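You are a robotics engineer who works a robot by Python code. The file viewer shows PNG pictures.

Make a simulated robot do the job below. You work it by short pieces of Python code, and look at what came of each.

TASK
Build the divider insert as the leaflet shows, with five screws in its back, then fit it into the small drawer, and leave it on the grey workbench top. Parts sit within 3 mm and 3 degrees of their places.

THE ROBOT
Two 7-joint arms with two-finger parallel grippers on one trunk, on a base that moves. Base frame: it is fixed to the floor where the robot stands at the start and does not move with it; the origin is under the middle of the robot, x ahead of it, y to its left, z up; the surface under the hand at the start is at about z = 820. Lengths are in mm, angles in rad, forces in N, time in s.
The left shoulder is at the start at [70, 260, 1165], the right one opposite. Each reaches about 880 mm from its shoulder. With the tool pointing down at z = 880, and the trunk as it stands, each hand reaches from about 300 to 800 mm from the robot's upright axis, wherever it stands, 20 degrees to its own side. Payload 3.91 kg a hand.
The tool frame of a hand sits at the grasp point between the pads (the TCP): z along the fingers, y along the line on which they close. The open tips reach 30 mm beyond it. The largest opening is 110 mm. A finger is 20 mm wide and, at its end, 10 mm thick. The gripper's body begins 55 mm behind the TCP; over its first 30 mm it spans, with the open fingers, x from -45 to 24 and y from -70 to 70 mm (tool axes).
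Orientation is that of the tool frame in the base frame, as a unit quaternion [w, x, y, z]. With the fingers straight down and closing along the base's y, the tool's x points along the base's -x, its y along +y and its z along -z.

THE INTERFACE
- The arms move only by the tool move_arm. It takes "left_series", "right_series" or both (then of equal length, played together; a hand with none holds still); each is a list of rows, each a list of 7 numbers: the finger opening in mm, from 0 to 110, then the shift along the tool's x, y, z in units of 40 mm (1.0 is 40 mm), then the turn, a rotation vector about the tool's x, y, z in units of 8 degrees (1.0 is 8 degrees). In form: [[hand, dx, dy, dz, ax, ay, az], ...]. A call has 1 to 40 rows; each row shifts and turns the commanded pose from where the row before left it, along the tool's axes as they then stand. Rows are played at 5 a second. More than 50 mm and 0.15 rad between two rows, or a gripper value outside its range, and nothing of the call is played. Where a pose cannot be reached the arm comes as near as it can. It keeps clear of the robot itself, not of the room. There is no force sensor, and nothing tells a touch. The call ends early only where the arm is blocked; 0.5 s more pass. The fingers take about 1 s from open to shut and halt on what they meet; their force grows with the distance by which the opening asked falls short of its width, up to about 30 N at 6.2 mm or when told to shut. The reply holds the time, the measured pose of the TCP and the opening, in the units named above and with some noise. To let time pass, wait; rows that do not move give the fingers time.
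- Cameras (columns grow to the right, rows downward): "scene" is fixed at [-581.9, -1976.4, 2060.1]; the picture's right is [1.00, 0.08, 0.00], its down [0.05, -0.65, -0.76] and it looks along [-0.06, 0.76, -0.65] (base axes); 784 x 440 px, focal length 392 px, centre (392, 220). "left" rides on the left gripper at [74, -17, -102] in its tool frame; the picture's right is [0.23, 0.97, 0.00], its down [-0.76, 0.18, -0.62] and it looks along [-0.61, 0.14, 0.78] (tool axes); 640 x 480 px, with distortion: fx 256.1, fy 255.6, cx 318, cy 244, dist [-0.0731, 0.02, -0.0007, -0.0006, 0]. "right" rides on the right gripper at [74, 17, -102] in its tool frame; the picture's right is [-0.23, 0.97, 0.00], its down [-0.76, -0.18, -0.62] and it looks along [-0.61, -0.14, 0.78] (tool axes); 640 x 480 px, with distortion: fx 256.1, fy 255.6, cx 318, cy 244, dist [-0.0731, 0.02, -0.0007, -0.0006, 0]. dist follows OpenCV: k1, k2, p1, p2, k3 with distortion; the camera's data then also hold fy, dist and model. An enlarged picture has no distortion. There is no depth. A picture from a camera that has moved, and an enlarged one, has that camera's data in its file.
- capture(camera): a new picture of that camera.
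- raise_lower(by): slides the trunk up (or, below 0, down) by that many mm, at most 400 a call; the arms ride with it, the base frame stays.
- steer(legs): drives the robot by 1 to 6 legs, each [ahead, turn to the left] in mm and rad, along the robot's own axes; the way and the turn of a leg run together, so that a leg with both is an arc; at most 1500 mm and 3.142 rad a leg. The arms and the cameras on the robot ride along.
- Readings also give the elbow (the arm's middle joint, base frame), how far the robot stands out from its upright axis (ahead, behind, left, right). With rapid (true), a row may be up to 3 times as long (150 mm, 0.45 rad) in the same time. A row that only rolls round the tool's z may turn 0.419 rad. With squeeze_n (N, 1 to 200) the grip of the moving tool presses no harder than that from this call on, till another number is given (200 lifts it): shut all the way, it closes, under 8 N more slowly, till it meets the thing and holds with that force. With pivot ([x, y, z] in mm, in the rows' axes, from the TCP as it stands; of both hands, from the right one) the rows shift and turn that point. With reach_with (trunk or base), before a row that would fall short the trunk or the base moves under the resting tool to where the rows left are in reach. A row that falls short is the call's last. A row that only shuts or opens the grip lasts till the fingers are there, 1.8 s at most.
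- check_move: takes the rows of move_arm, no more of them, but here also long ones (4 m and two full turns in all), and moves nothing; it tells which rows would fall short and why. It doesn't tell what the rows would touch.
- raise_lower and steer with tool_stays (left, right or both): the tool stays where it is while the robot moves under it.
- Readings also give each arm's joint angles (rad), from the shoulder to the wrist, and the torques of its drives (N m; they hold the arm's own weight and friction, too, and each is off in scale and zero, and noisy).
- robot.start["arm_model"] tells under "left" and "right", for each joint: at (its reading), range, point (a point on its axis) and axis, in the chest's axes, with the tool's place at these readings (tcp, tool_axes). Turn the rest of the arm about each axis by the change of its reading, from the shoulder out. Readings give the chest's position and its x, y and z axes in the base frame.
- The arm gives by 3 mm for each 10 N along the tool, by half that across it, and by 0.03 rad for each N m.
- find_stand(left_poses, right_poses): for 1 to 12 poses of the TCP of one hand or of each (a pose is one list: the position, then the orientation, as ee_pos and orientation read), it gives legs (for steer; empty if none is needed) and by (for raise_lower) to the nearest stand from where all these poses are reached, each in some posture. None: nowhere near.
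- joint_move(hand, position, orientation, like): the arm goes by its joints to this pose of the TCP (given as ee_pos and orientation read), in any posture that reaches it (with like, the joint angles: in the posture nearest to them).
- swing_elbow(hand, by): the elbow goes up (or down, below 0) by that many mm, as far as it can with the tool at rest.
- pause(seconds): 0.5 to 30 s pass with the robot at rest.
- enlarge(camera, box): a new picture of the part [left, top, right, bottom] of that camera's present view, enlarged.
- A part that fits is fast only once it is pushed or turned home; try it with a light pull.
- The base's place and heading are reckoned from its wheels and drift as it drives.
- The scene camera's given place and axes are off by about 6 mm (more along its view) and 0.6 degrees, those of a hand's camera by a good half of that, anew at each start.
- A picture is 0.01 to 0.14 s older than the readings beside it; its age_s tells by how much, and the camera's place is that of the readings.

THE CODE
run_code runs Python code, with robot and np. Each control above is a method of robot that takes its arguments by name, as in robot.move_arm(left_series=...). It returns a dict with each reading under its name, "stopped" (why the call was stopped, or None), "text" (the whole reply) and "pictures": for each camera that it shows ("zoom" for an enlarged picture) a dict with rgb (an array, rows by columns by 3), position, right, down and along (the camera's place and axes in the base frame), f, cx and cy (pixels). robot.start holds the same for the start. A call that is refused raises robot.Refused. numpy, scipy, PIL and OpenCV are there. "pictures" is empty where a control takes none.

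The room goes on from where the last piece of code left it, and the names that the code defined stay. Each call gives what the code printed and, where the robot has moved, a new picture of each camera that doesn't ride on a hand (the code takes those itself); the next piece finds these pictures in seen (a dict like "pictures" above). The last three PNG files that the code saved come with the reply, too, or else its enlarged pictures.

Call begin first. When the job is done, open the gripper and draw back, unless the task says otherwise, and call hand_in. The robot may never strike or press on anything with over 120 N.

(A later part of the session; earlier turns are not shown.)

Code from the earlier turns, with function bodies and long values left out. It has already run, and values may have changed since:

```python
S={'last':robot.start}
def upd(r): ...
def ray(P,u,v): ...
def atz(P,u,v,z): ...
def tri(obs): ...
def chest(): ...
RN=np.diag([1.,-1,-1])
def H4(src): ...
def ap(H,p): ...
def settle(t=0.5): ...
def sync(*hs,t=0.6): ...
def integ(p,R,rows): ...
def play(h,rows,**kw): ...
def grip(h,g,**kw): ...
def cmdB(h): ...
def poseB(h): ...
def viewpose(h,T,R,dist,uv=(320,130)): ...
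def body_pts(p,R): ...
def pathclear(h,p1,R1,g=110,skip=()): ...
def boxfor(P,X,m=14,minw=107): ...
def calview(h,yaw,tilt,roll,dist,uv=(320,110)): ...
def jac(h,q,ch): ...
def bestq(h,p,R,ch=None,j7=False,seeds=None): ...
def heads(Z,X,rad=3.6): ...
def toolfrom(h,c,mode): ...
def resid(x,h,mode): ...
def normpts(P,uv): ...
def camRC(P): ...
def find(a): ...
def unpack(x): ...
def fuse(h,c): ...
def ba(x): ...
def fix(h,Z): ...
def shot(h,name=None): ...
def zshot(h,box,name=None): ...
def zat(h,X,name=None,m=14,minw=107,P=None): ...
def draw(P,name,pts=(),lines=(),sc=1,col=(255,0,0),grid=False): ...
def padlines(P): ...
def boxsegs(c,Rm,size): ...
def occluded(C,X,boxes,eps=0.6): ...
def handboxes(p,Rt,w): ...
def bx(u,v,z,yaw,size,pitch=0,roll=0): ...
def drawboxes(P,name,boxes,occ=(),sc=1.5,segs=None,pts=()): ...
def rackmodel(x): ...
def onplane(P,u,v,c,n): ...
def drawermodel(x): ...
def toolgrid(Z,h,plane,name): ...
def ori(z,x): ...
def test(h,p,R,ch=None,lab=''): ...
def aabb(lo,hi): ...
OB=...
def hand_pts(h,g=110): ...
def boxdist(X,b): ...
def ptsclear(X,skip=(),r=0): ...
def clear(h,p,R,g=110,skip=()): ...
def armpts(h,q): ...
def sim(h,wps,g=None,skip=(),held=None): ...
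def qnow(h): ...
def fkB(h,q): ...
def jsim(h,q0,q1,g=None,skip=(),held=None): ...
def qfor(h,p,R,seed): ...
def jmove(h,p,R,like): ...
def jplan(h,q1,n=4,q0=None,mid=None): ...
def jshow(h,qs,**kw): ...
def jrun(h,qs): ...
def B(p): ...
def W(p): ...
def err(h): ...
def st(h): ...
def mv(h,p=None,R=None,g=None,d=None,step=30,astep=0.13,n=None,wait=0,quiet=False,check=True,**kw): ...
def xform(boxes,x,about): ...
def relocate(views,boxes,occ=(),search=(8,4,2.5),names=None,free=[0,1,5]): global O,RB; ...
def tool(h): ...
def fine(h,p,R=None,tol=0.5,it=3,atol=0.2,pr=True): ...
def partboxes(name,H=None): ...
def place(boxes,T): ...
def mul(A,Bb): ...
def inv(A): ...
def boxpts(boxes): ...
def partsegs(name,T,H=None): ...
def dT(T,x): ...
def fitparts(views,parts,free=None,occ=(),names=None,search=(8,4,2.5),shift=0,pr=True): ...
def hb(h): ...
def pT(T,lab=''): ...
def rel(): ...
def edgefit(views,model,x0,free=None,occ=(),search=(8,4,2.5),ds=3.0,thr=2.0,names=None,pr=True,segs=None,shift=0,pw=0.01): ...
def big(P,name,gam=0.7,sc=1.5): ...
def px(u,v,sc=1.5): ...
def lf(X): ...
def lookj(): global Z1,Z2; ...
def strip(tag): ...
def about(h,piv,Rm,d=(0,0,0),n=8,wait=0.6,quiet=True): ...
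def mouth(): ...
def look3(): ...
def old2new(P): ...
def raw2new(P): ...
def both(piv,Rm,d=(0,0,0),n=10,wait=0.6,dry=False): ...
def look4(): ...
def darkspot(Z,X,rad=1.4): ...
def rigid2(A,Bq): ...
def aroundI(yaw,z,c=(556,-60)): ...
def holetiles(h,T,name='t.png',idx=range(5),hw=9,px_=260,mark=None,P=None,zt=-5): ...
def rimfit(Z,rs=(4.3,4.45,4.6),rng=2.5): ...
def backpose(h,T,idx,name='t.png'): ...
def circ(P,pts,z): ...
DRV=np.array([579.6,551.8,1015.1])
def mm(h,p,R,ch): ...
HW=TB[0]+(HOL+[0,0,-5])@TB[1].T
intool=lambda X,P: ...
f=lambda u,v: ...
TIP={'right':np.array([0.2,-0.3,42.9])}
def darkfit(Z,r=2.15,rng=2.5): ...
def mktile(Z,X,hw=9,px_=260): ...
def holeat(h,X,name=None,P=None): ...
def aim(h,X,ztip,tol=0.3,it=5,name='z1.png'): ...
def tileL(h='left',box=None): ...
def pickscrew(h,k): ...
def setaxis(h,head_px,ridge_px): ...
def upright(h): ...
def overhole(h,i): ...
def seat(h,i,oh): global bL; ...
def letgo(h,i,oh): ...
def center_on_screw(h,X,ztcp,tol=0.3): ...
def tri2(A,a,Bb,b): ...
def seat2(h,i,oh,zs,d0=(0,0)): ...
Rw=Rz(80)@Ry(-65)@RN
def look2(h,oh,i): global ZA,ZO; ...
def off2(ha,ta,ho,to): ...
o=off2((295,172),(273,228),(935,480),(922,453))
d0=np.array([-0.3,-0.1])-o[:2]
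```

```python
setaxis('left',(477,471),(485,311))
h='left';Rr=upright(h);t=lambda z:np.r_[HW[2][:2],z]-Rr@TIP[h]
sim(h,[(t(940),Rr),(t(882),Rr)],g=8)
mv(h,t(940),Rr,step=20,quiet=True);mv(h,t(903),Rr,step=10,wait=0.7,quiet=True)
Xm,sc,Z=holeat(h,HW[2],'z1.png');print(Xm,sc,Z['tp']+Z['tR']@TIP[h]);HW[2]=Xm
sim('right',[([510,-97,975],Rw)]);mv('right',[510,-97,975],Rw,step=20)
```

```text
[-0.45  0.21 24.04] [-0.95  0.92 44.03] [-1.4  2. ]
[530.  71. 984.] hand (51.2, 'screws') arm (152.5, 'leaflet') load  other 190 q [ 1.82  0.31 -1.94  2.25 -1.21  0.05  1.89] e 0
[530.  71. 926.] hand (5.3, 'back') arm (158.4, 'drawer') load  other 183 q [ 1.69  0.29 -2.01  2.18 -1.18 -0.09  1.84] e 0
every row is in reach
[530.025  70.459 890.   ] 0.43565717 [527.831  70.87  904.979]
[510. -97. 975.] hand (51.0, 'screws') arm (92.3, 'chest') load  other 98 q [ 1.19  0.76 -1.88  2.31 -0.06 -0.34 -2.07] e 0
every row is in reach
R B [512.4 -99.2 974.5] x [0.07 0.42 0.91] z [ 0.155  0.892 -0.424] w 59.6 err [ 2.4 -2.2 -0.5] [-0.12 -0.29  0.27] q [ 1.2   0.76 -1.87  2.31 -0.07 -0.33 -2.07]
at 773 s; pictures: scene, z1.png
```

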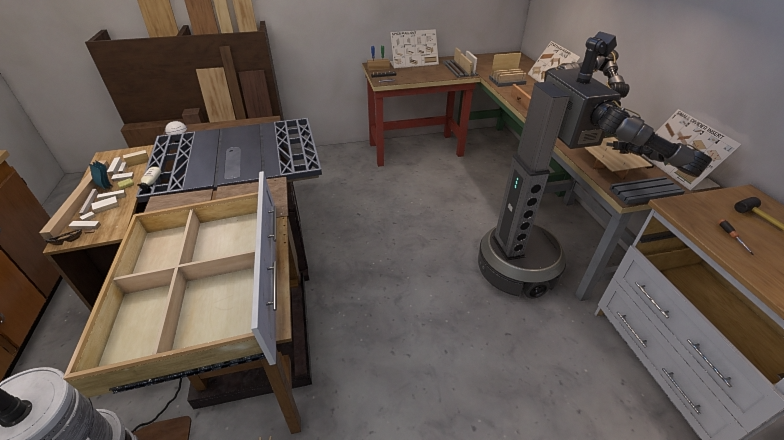

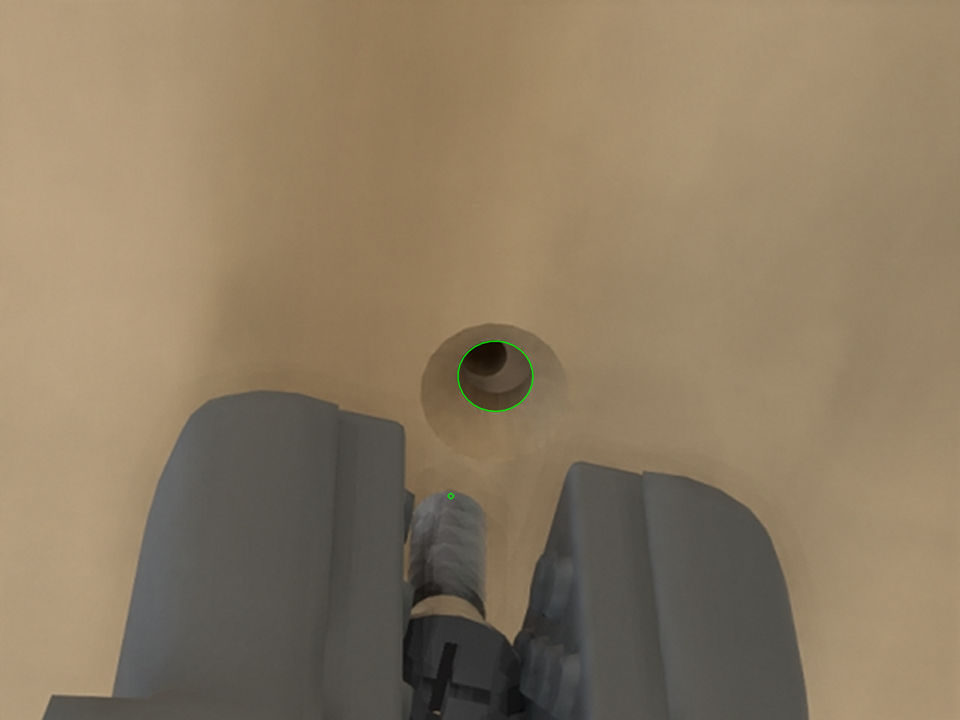

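```python
p,R=tool('left');e=np.r_[HW[2][:2]+[-0.3,0],892]-(p+R@TIP['left']);mv('left',d=e,step=3,wait=0.7,quiet=True)
p,R=tool('left');e=np.r_[HW[2][:2]+[-0.3,0],889.8]-(p+R@TIP['left']);print(e);mv('left',d=e,step=1,wait=0.7,quiet=True)
look2('left','right',2)
```

```text
[-1.127  0.185 -2.219]
tip [529.74  71.41 890.47]
at 777 s; pictures: scene, t.png
```

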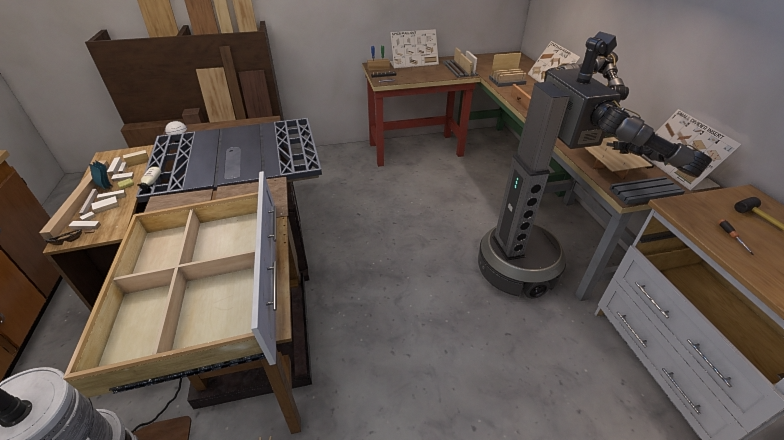

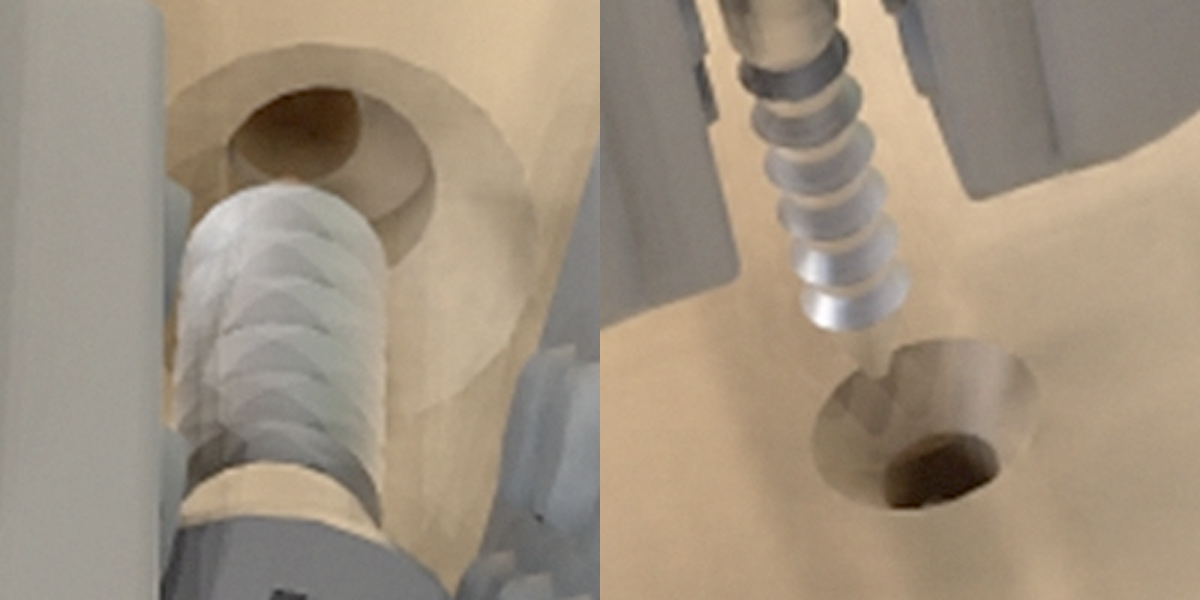

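```python
o=off2((332,183),(290,176),(942,474),(877,381))
d0=np.array([-0.3,-0.0])-o[:2];mv('left',d=np.r_[d0,-1],step=1,wait=0.7,quiet=True);look2('left','right',2)
```

```text
hole [530.32  70.52 887.59] tip-hole [-1.19  1.59  3.4 ]
tip [530.58  70.23 888.38]
at 778 s; pictures: scene, t.png
```

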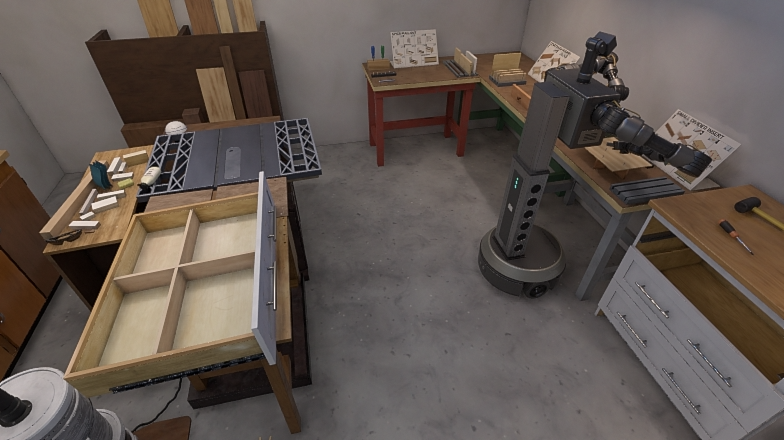

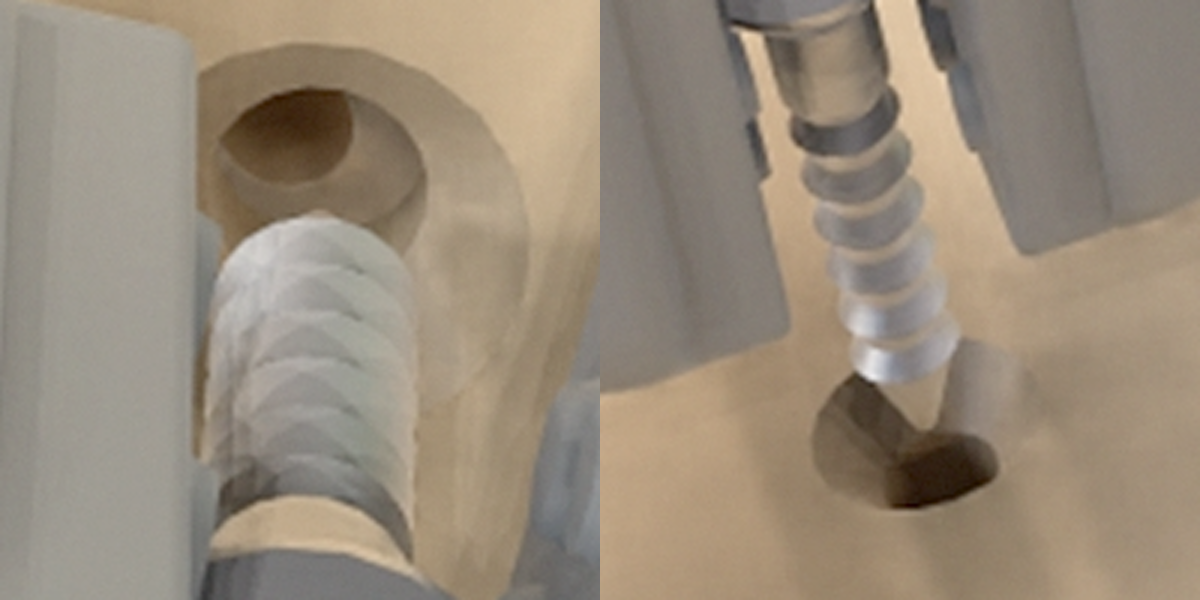

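```python
o=off2((323,183),(320,209),(942,474),(926,431))
bL=boxfor(shot('right'),[HW[2]+[0,0,8]],14,80)
d0=np.array([-0.35,-0.0])-o[:2];print(d0)
if np.linalg.norm(d0)<1.2: seat2('left',2,'right',(885.5,883,880.5),d0=d0*0.9);print(err('left'))
```

```text
hole [530.17  70.88 887.66] tip-hole [-0.1   0.29  1.75]
[-0.25  -0.292]
tip [529.6  68.7 885.5] lag 0.0
tip [529.8  69.5 883.6] lag 0.6
tip [529.5  69.8 881.4] lag 0.9
(array([0.123, 0.74 , 2.072]), array([-0.078,  0.412, -0.122]))
at 783 s; pictures: scene, t.png
```

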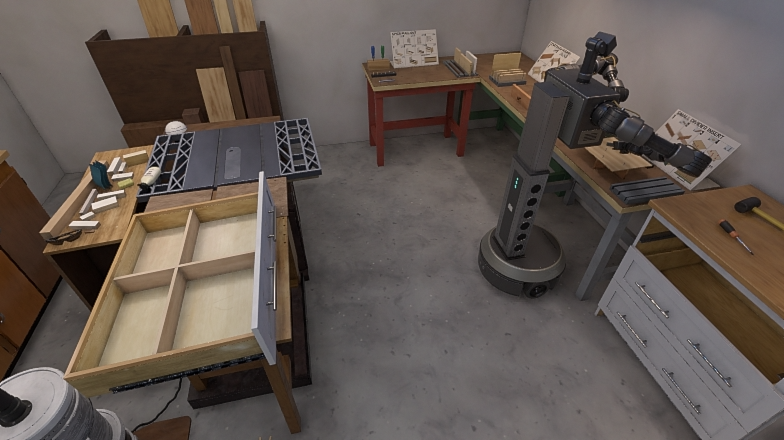

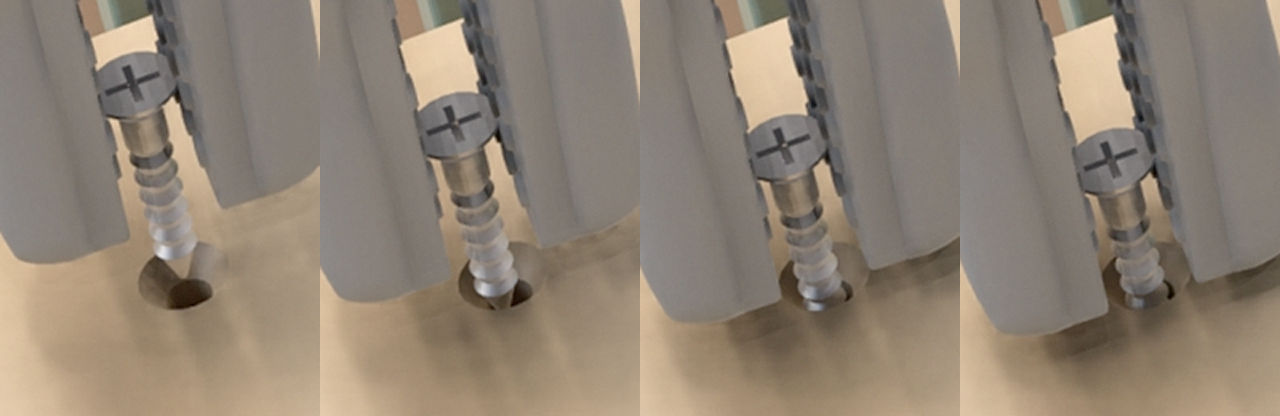

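```python
seat2('left',2,'right',(880.2,));print(err('left'))
```

```text
tip [529.2  70.  881.2] lag 1.0
(array([-0.271,  1.17 ,  3.964]), array([-0.17 ,  0.346, -0.19 ]))
at 784 s; pictures: scene, t.png
```

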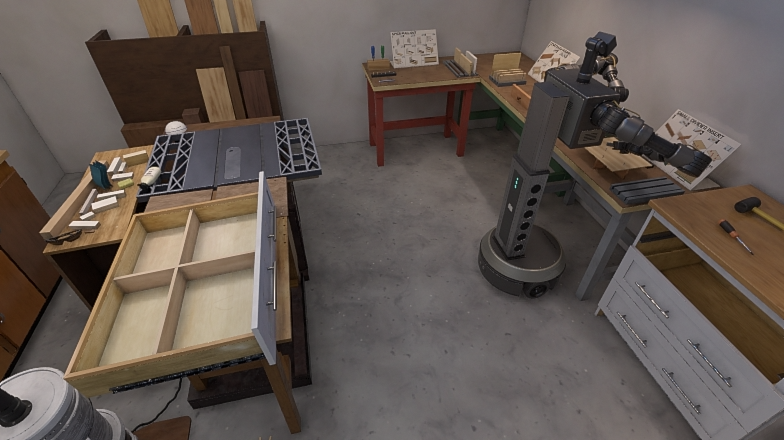

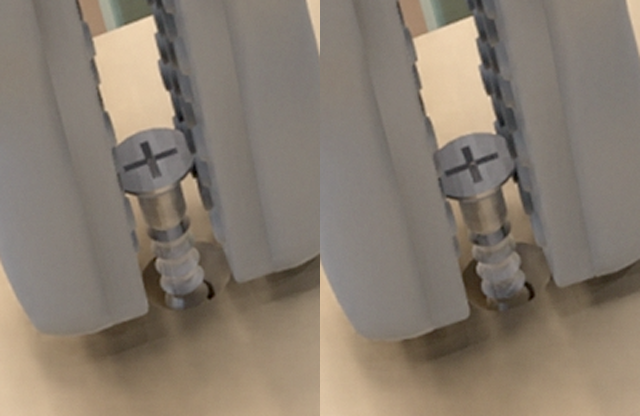

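```python
mv('left',d=[0,0.7,2.2],step=1,wait=0.5,quiet=True)
letgo('left',2,'right')
mv('left',d=[0,0,50],step=15,quiet=True)
mv('right',[520,-200,990],Rw,step=20,wait=0.6)
P=shot('right');big(P,'z1.png');P=shot('left');big(P,'z2.png')
```

```text
R B [ 520.8 -202.1  988.6] x [0.07 0.42 0.91] z [ 0.159  0.892 -0.424] w 59.6 err [ 0.8 -2.1 -1.4] [-0.13 -0.34  0.05] q [ 1.28  1.08 -1.9   2.32 -0.13 -0.03 -2.12]
at 795 s; pictures: scene, t2.png, z1.png, z2.png
```

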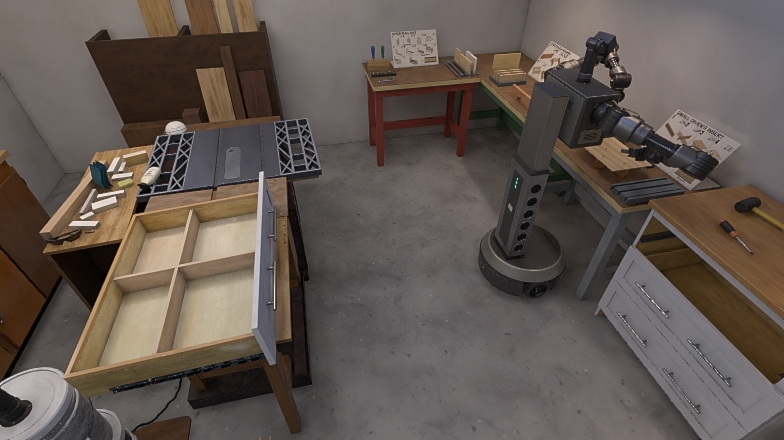

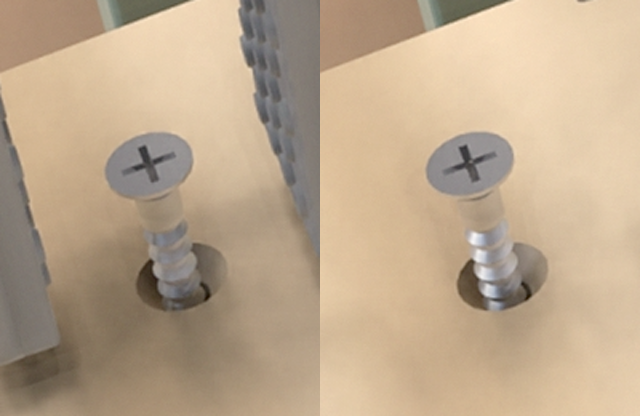

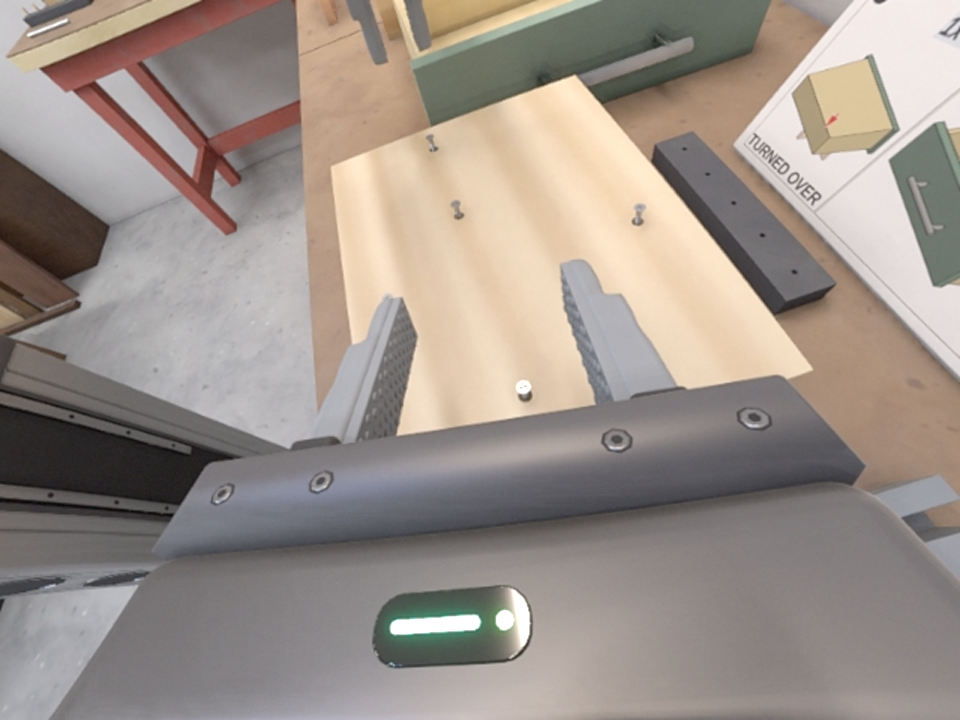

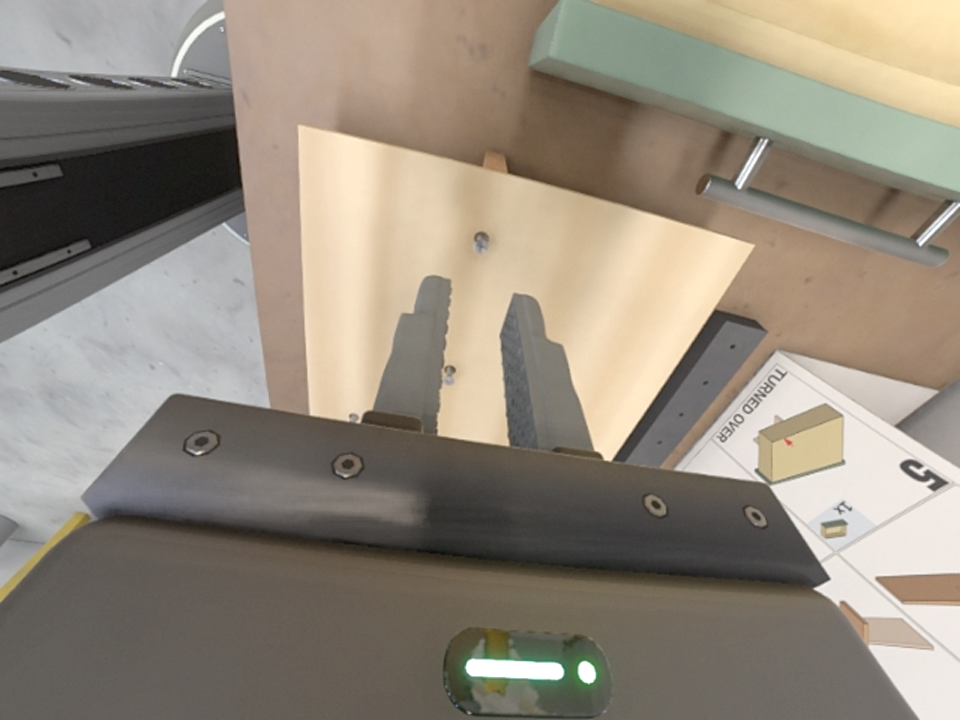

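```python
print(OB['drivers'],DRV)
sim('left',[([540,150,1100],RN),([560,400,1110],RN),([580,552,1090],RN),([580,552,964],RN)],g=60)
```

```text
[(array([620. , 553.5, 918. ]), array([[1., 0., 0.],
       [0., 1., 0.],
       [0., 0., 1.]]), array([116.,  37., 196.])), (array([620. , 552.5, 854. ]), array([[1., 0., 0.],
       [0., 1., 0.],
       [0., 0., 1.]]), array([180.,  95.,  68.]))] [ 579.6  551.8 1015.1]
[ 540.  150. 1100.] hand (80.6, 'screws') arm (231.6, 'drawer') load  other 212 q [ 2.11  0.6  -1.87  2.35 -1.27  0.32  0.16] e 0
[ 560.  400. 1110.] hand (114.5, 'drivers') arm (259.3, 'drivers') load  other 311 q [ 2.51  1.07 -2.47  2.03 -1.37  0.35 -0.77] e 0.004
[ 580.  552. 1090.] hand (46.3, 'drivers') arm (185.7, 'drivers') load  other 549 q [ 2.33  1.17 -2.47  1.46 -1.37  0.29 -1.37] e 0.119
[580. 552. 964.] hand (3.0, 'drivers') arm (83.0, 'drivers') load  other 666 q [ 2.08  1.21 -2.47  1.49 -1.17  0.21 -1.33] e 0
every row is in reach
at 795 s; pictures: scene
```

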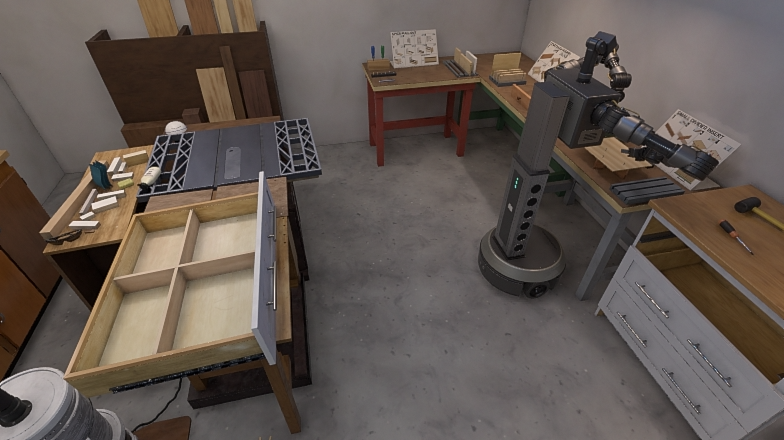

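```python
upd(robot.raise_lower(by=100));settle();sync();st('left');st('right');print({k:v for k,v in S['last'].items() if 'chest' in k})
sim('left',[([540,150,1100],RN),([560,400,1110],RN),([580,552,1090],RN),([580,552,964],RN)],g=60)
```

```text
L B [ 530.7   70.4 1099. ] x [0.   1.   0.02] z [-0.041  0.022 -0.999] w 21.9 err [0. 0. 0.] [0. 0. 0.] q [ 1.86  0.32 -1.94  2.25 -1.2   0.09  1.89]
R B [ 521.  -203.3 1090.3] x [0.07 0.42 0.91] z [ 0.157  0.893 -0.422] w 59.6 err [0. 0. 0.] [0. 0. 0.] q [ 1.28  1.08 -1.9   2.32 -0.12 -0.03 -2.12]
{'chest position': [156.8, -26.4, 1356.8], 'chest axes': [[0.9583, 0.2858, -0.0002], [-0.2858, 0.9583, 0.0001], [0.0003, 0.0, 1.0]]}
[ 540.  150. 1100.] hand (148.4, 'drawer') arm (313.2, 'drawer') load  other 211 q [ 1.89  0.56 -2.    2.33 -1.2   0.03  0.14] e 0
[ 560.  400. 1110.] hand (114.5, 'drivers') arm (259.5, 'drivers') load  other 291 q [ 2.06  1.18 -2.17  2.01 -1.37  0.1  -0.78] e 0
[ 580.  552. 1090.] hand (46.3, 'drivers') arm (209.0, 'drivers') load  other 531 q [ 2.05  1.24 -2.29  1.47 -1.33  0.17 -1.38] e 0
[580. 552. 964.] hand (3.0, 'drivers') arm (83.0, 'drivers') load  other 666 q [ 1.7   1.17 -2.32  1.37 -0.96  0.17 -1.34] e 0
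every row is in reach
at 797 s; pictures: scene
```

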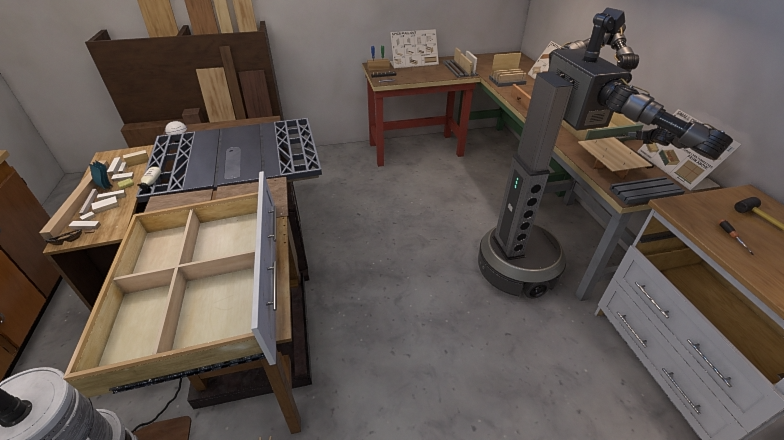

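```python
mv('left',[540,150,1100],RN,g=60,quiet=True);mv('left',[560,400,1110],RN,quiet=True);mv('left',[580,552,1075],RN,wait=0.7)
P=shot('left');big(P,'z1.png');Z=zat('left',[DRV,DRV-[0,0,130]],m=25,minw=107)
a=np.linspace(0,2*np.pi,30);c_=np.c_[np.cos(a),np.sin(a),0*a]
draw(Z,'z2.png',pts=[DRV],lines=[DRV+10*c_],sc=1.5,col=(0,255,0))
```

```text
L B [ 581.2  553.2 1077.1] x [1. 0. 0.] z [ 0.005  0.003 -1.   ] w 60.2 err [1.2 1.2 2.1] [ 0.19 -0.26  0.  ] q [ 1.99  1.25 -2.23  1.46 -1.32  0.15 -1.39]
at 805 s; pictures: scene, z1.png, z2.png
```

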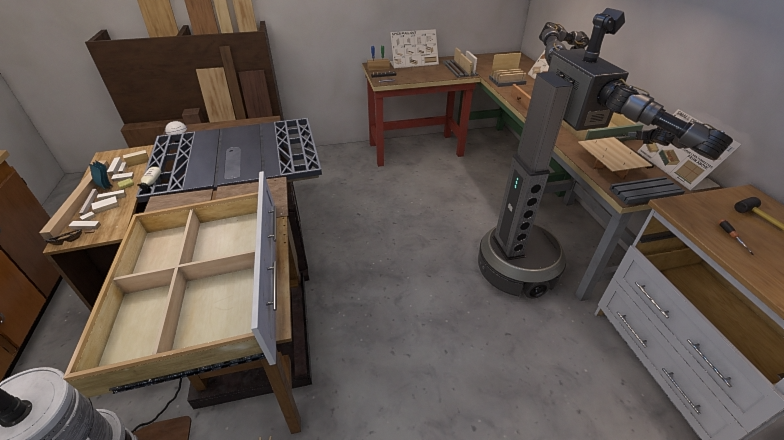

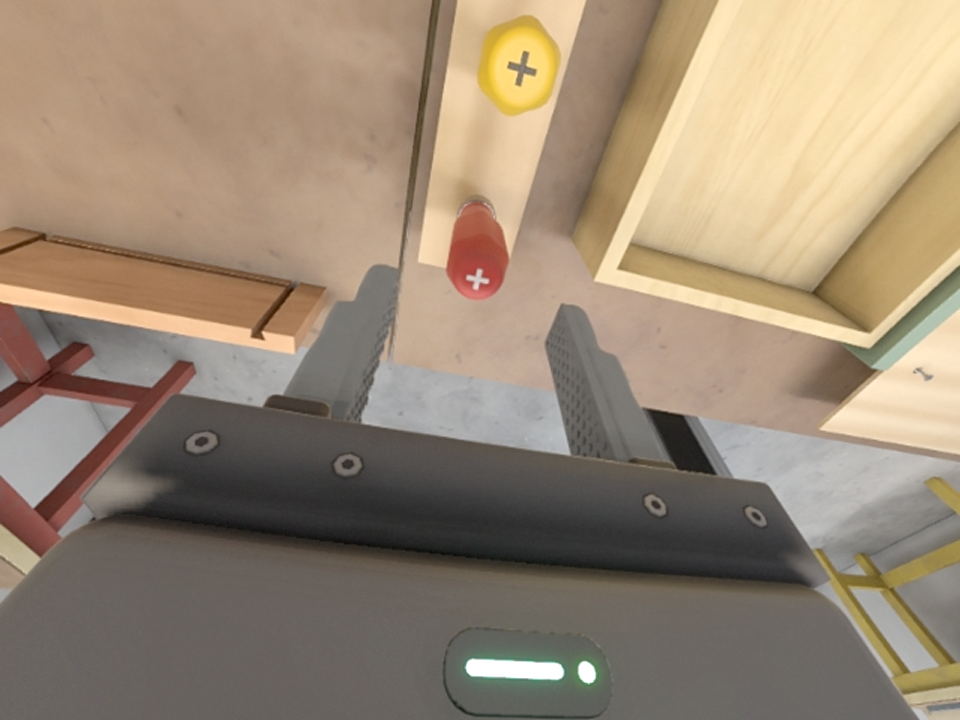

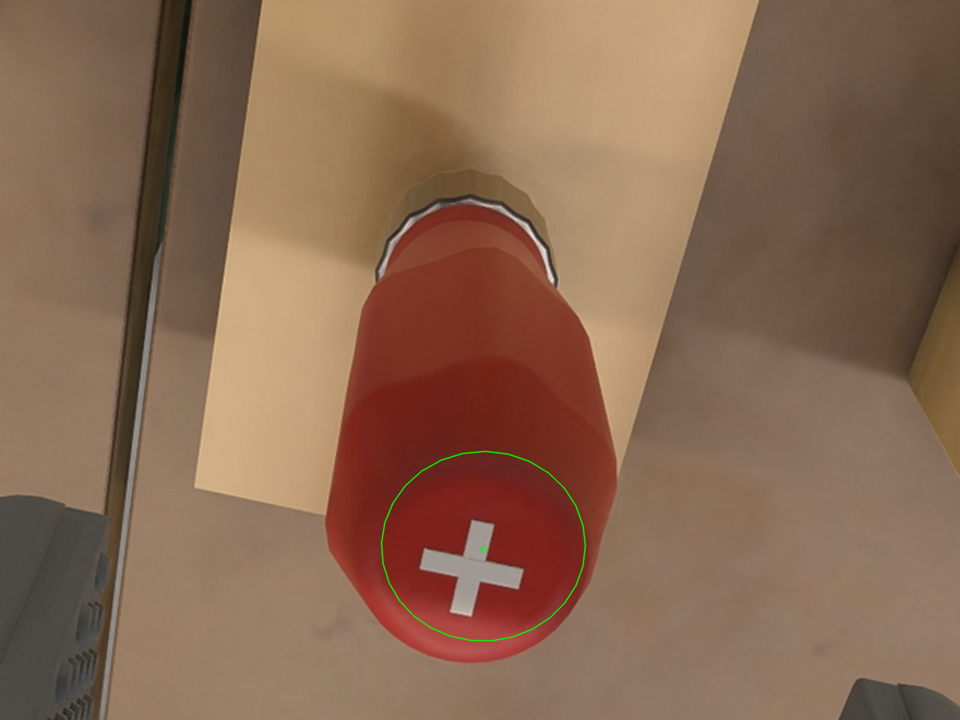

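```python
Z1=Z;D1=atz(Z,*px(471,568),1015.1);print(D1)
mv('left',np.r_[D1[:2],1010],RN,step=12,wait=0.7)
Z=zat('left',[D1,D1-[0,0,100]],m=25,minw=107)
draw(Z,'z2.png',pts=[D1],lines=[D1+10*c_],sc=1.5,col=(0,255,0))
```

```text
[ 577.386  552.475 1015.1  ]
L B [ 577.7  552.8 1010.9] x [1. 0. 0.] z [ 0.005  0.003 -1.   ] w 60.2 err [0.3 0.3 0.9] [ 0.19 -0.26  0.  ] q [ 1.78  1.25 -2.2   1.44 -1.15  0.12 -1.38]
at 808 s; pictures: scene, z2.png
```

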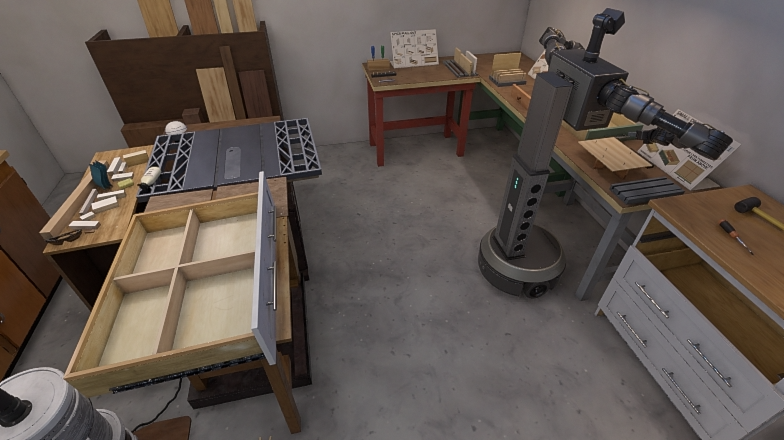

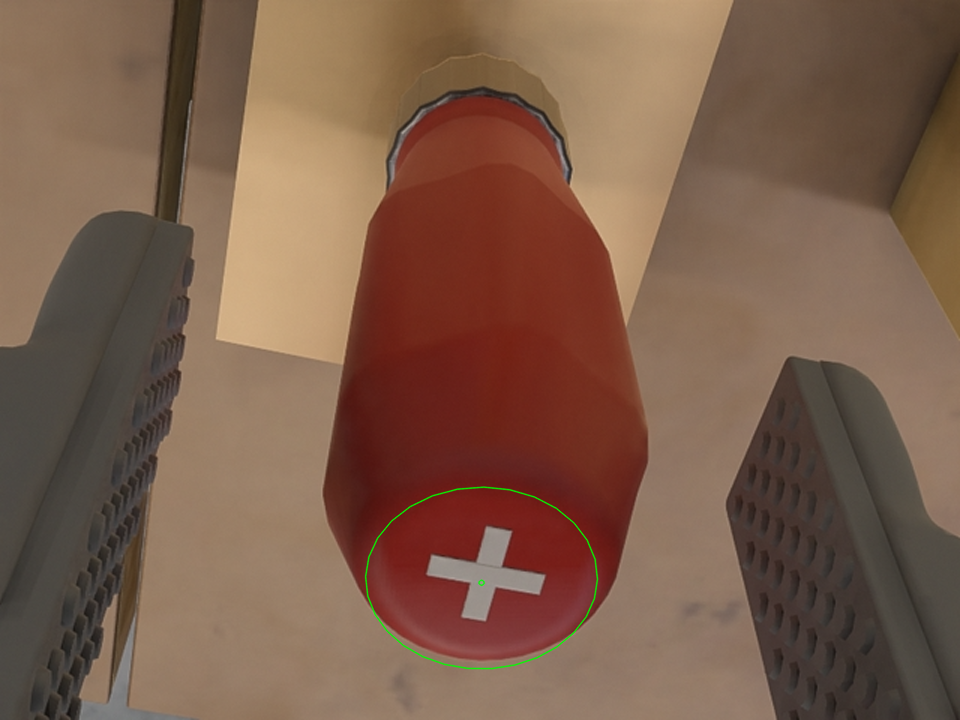

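```python
Z2=Z;D2,e=tri([(Z1,*px(471,568)),(Z2,*px(485,575))]);print(D2,e,atz(Z2,*px(485,575),1015.1))
C2,e=tri([(Z1,*px(466,196)),(Z2,*px(480,88))]);print('collar front',C2,e)
print(atz(Z2,*px(387,182),915),atz(Z2,*px(571,182),915), Z2['tp'],Z2['tR'].round(4))
```

```text
[ 576.204  552.003 1012.491] [0.18, 0.18] [ 578.237  552.331 1015.1  ]
collar front [585.842 554.466 917.112] [0.37, 0.37]
[568.975 563.885 915.   ] [575.08  537.986 915.   ] [ 578.111  552.9   1010.902] [[ 1.     0.001  0.004]
 [ 0.001 -1.     0.001]
 [ 0.004 -0.001 -1.   ]]
at 808 s; pictures: none, as the robot has not moved
```

```python
DRV=np.array([577.6,552.4,1015.1])
mv('left',np.r_[DRV[:2],966],RN,g=45,step=8,wait=0.5,quiet=True)
fine('left',np.r_[DRV[:2],966],RN,tol=0.6,it=3)
P=shot('left');Z=zat('left',[DRV,DRV-[0,0,120]],m=25,minw=107)
draw(Z,'z2.png',pts=[DRV],lines=[DRV+10*c_,DRV-[0,0,98]+13*c_],sc=1.5,col=(0,255,0))
```

```text
fine left 3 [-1.52 -0.12 -0.24] [-0.05  0.14 -0.07]
at 814 s; pictures: scene, z2.png
```

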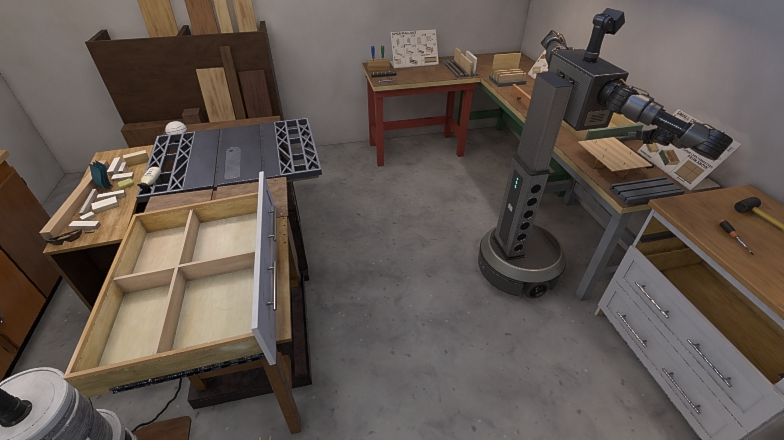

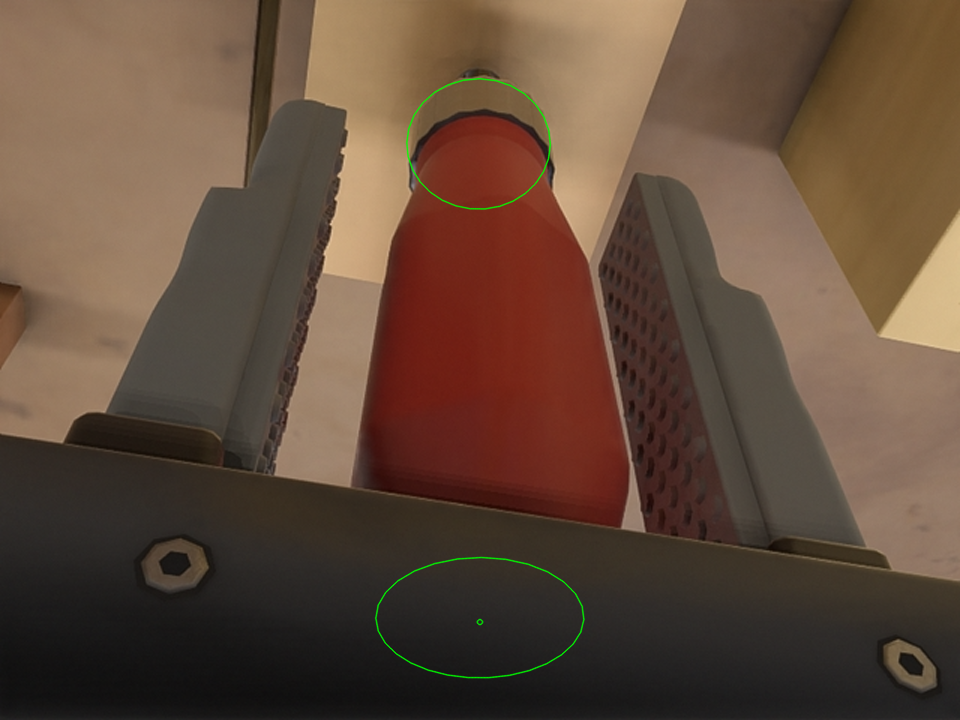

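```python
pt,Rt=fine('left',np.r_[DRV[:2],966],RN,tol=0.6,it=3,atol=0.4)
if np.linalg.norm(pt[:2]-DRV[:2])<0.8:
    play('left',[[g,0,0,0,0,0,0] for g in (40,36,33,31)],squeeze_n=200)
    grip('left',0,squeeze_n=200);settle();st('left');PICK=tool('left');PICKC=cmdB('left');print(PICK)
    Z=zat('left',[DRV,DRV-[0,0,120]],m=25,minw=107);big(Z,'z2.png')
```

```text
fine left 2 [-0.13 -0.29  0.19] [-0.11 -0.21  0.23]
L B [578.2 552.6 965.8] x [ 1.    0.   -0.01] z [-0.006 -0.001 -1.   ] w 26.5 err [1.  0.5 3. ] [0.03 0.13 0.24] q [ 1.64  1.2  -2.19  1.37 -1.03  0.13 -1.37]
(array([578.327, 552.239, 965.865]), array([[ 1.   ,  0.003, -0.005],
       [ 0.003, -1.   ,  0.   ],
       [-0.005, -0.   , -1.   ]]))
at 820 s; pictures: scene, z2.png
```

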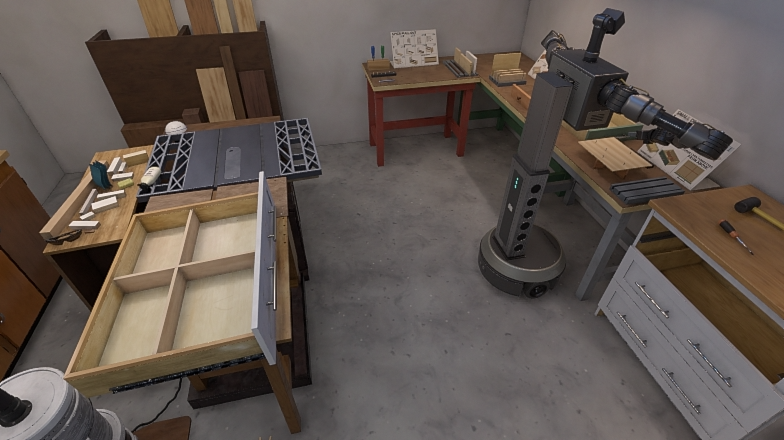

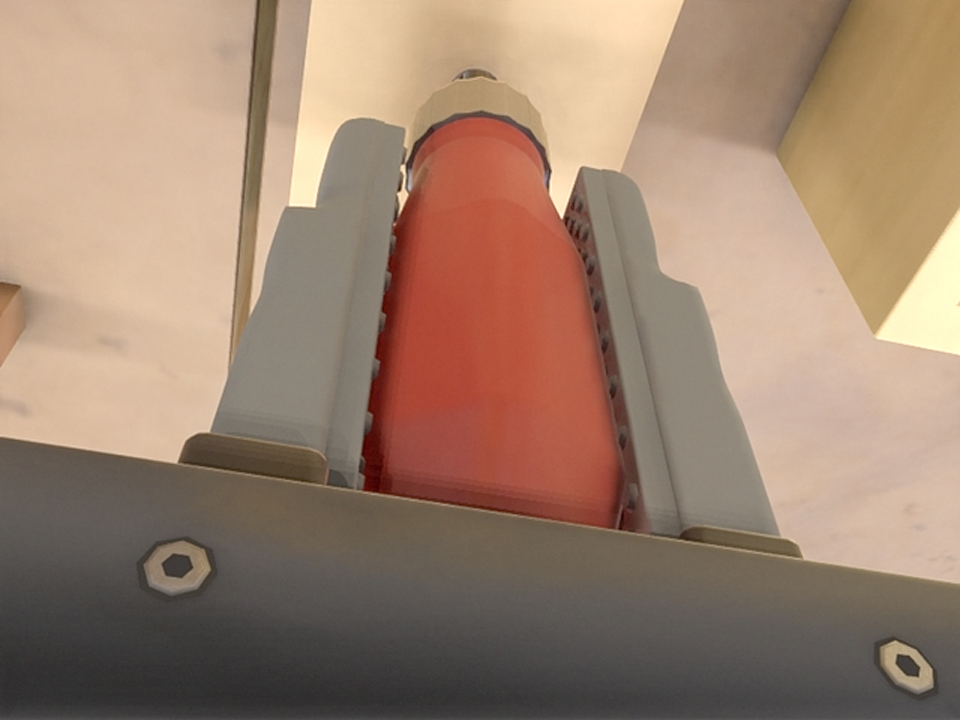

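```python
mv('left',d=[0,0,20],step=4,quiet=True);print(err('left'));mv('left',d=[0,0,80],step=8,wait=0.6)
P=shot('left');Z=zat('left',[P['tp']+P['tR']@[0,0,z] for z in (60,170)],m=25,minw=107,P=P);big(Z,'z2.png')
```

```text
(array([-0.231,  1.962,  2.918]), array([0.033, 0.126, 0.236]))
L B [ 577.7  553.5 1064.2] x [ 1.    0.   -0.01] z [-0.006  0.001 -1.   ] w 26.5 err [0.5 1.3 1.4] [0.15 0.11 0.24] q [ 1.88  1.27 -2.12  1.46 -1.34  0.12 -1.4 ]
at 824 s; pictures: scene, z2.png
```

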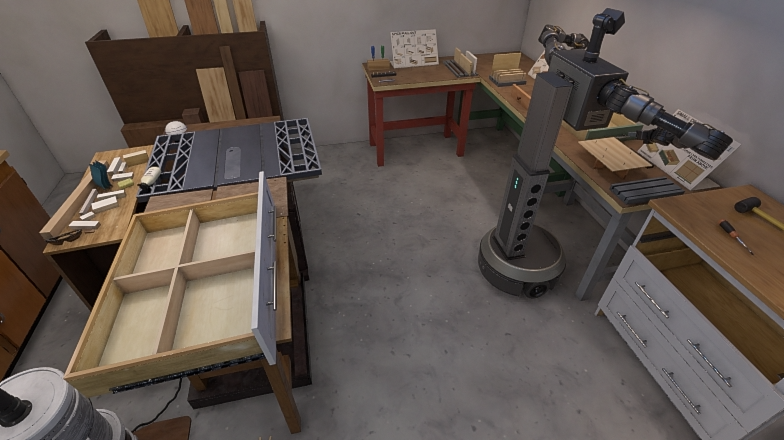

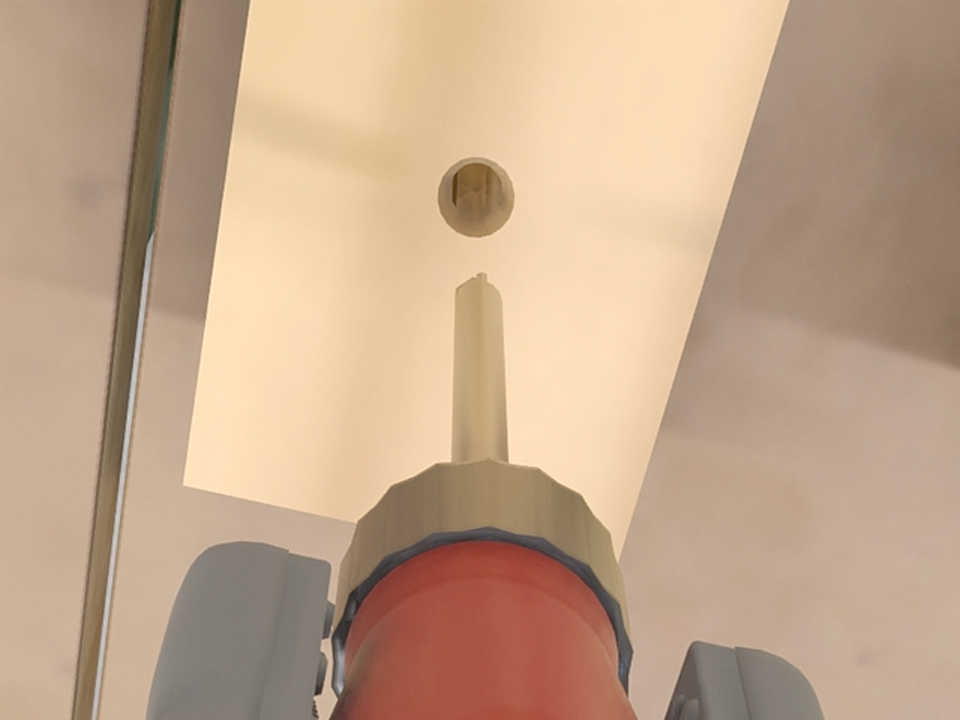

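```python
BH=atz(Z,*px(476,197),887);print('block hole',BH)
o,d=ray(Z,*px(481,274));o=intool(o,Z);d=d@Z['tR'];t=-(o[:2]@d[:2])/(d[:2]@d[:2]);TIP['left']=o+d*t;print(TIP['left'])
held=np.array([[0,0,z] for z in np.linspace(30,145,8)])
sim('left',[([580,552,1110],RN),([560,300,1110],RN),([535,20,1110],RN)],held=held)
```

```text
block hole [574.352 553.087 887.   ]
[ -0.003  -0.011 135.778]
[ 580.  552. 1110.] hand (20.7, 'drivers') arm (185.7, 'drivers') load (-17.0, 'drivers') other 667 q [ 2.15  1.24 -2.35  1.48 -1.37  0.2  -1.38] e 0
[ 560.  300. 1110.] hand (64.0, 'drivers') arm (229.0, 'drivers') load (4.0, 'drivers') other 421 q [ 2.05  0.95 -2.19  2.2  -1.24  0.1  -0.39] e 0
[ 535.   20. 1110.] hand (158.2, 'drawer') arm (323.2, 'drawer') load (43.2, 'drawer') other 155 q [ 1.92  0.18 -1.95  2.2  -1.12  0.11  0.4 ] e 0
every row is in reach
at 824 s; pictures: scene
```

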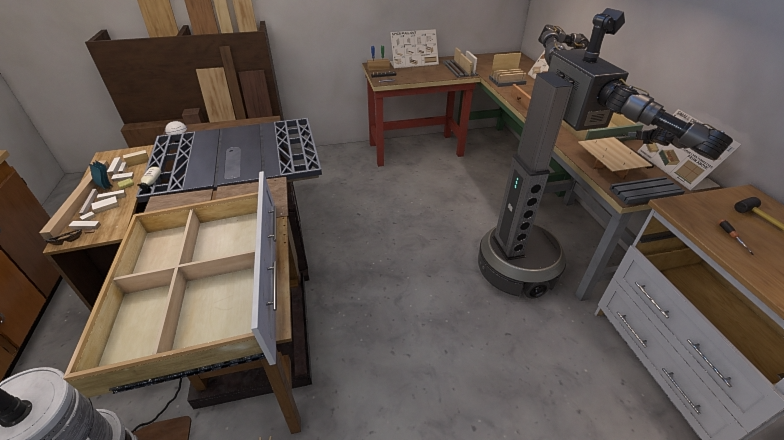

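```python
OB['drivers'][0]=(np.array([658.,555,918]),np.eye(3),np.array([37.,37,196]))
mv('left',[578,552,1110],RN,step=15,quiet=True);mv('left',[560,300,1110],RN,step=25,quiet=True);mv('left',[535,20,1110],RN,step=25,wait=0.6)
p,R=tool('left');X=p+R@TIP['left']
ZR=zat('right',[X,X+[0,0,100]],m=25,minw=107);big(ZR,'z1.png')
ZR2=zat('right',[X],m=10,minw=70);big(ZR2,'z2.png');ZL=zat('left',[X],m=10,minw=70);big(ZL,'z3.png')
```

```text
L B [ 534.5   19.8 1113.4] x [1.   0.   0.01] z [ 0.006  0.001 -1.   ] w 26.5 err [-0.5 -0.2  3.4] [ 0.06 -0.36  0.  ] q [ 1.87  0.2  -1.87  2.2  -1.21  0.09  0.4 ]
at 831 s; pictures: scene, z1.png, z2.png, z3.png
```

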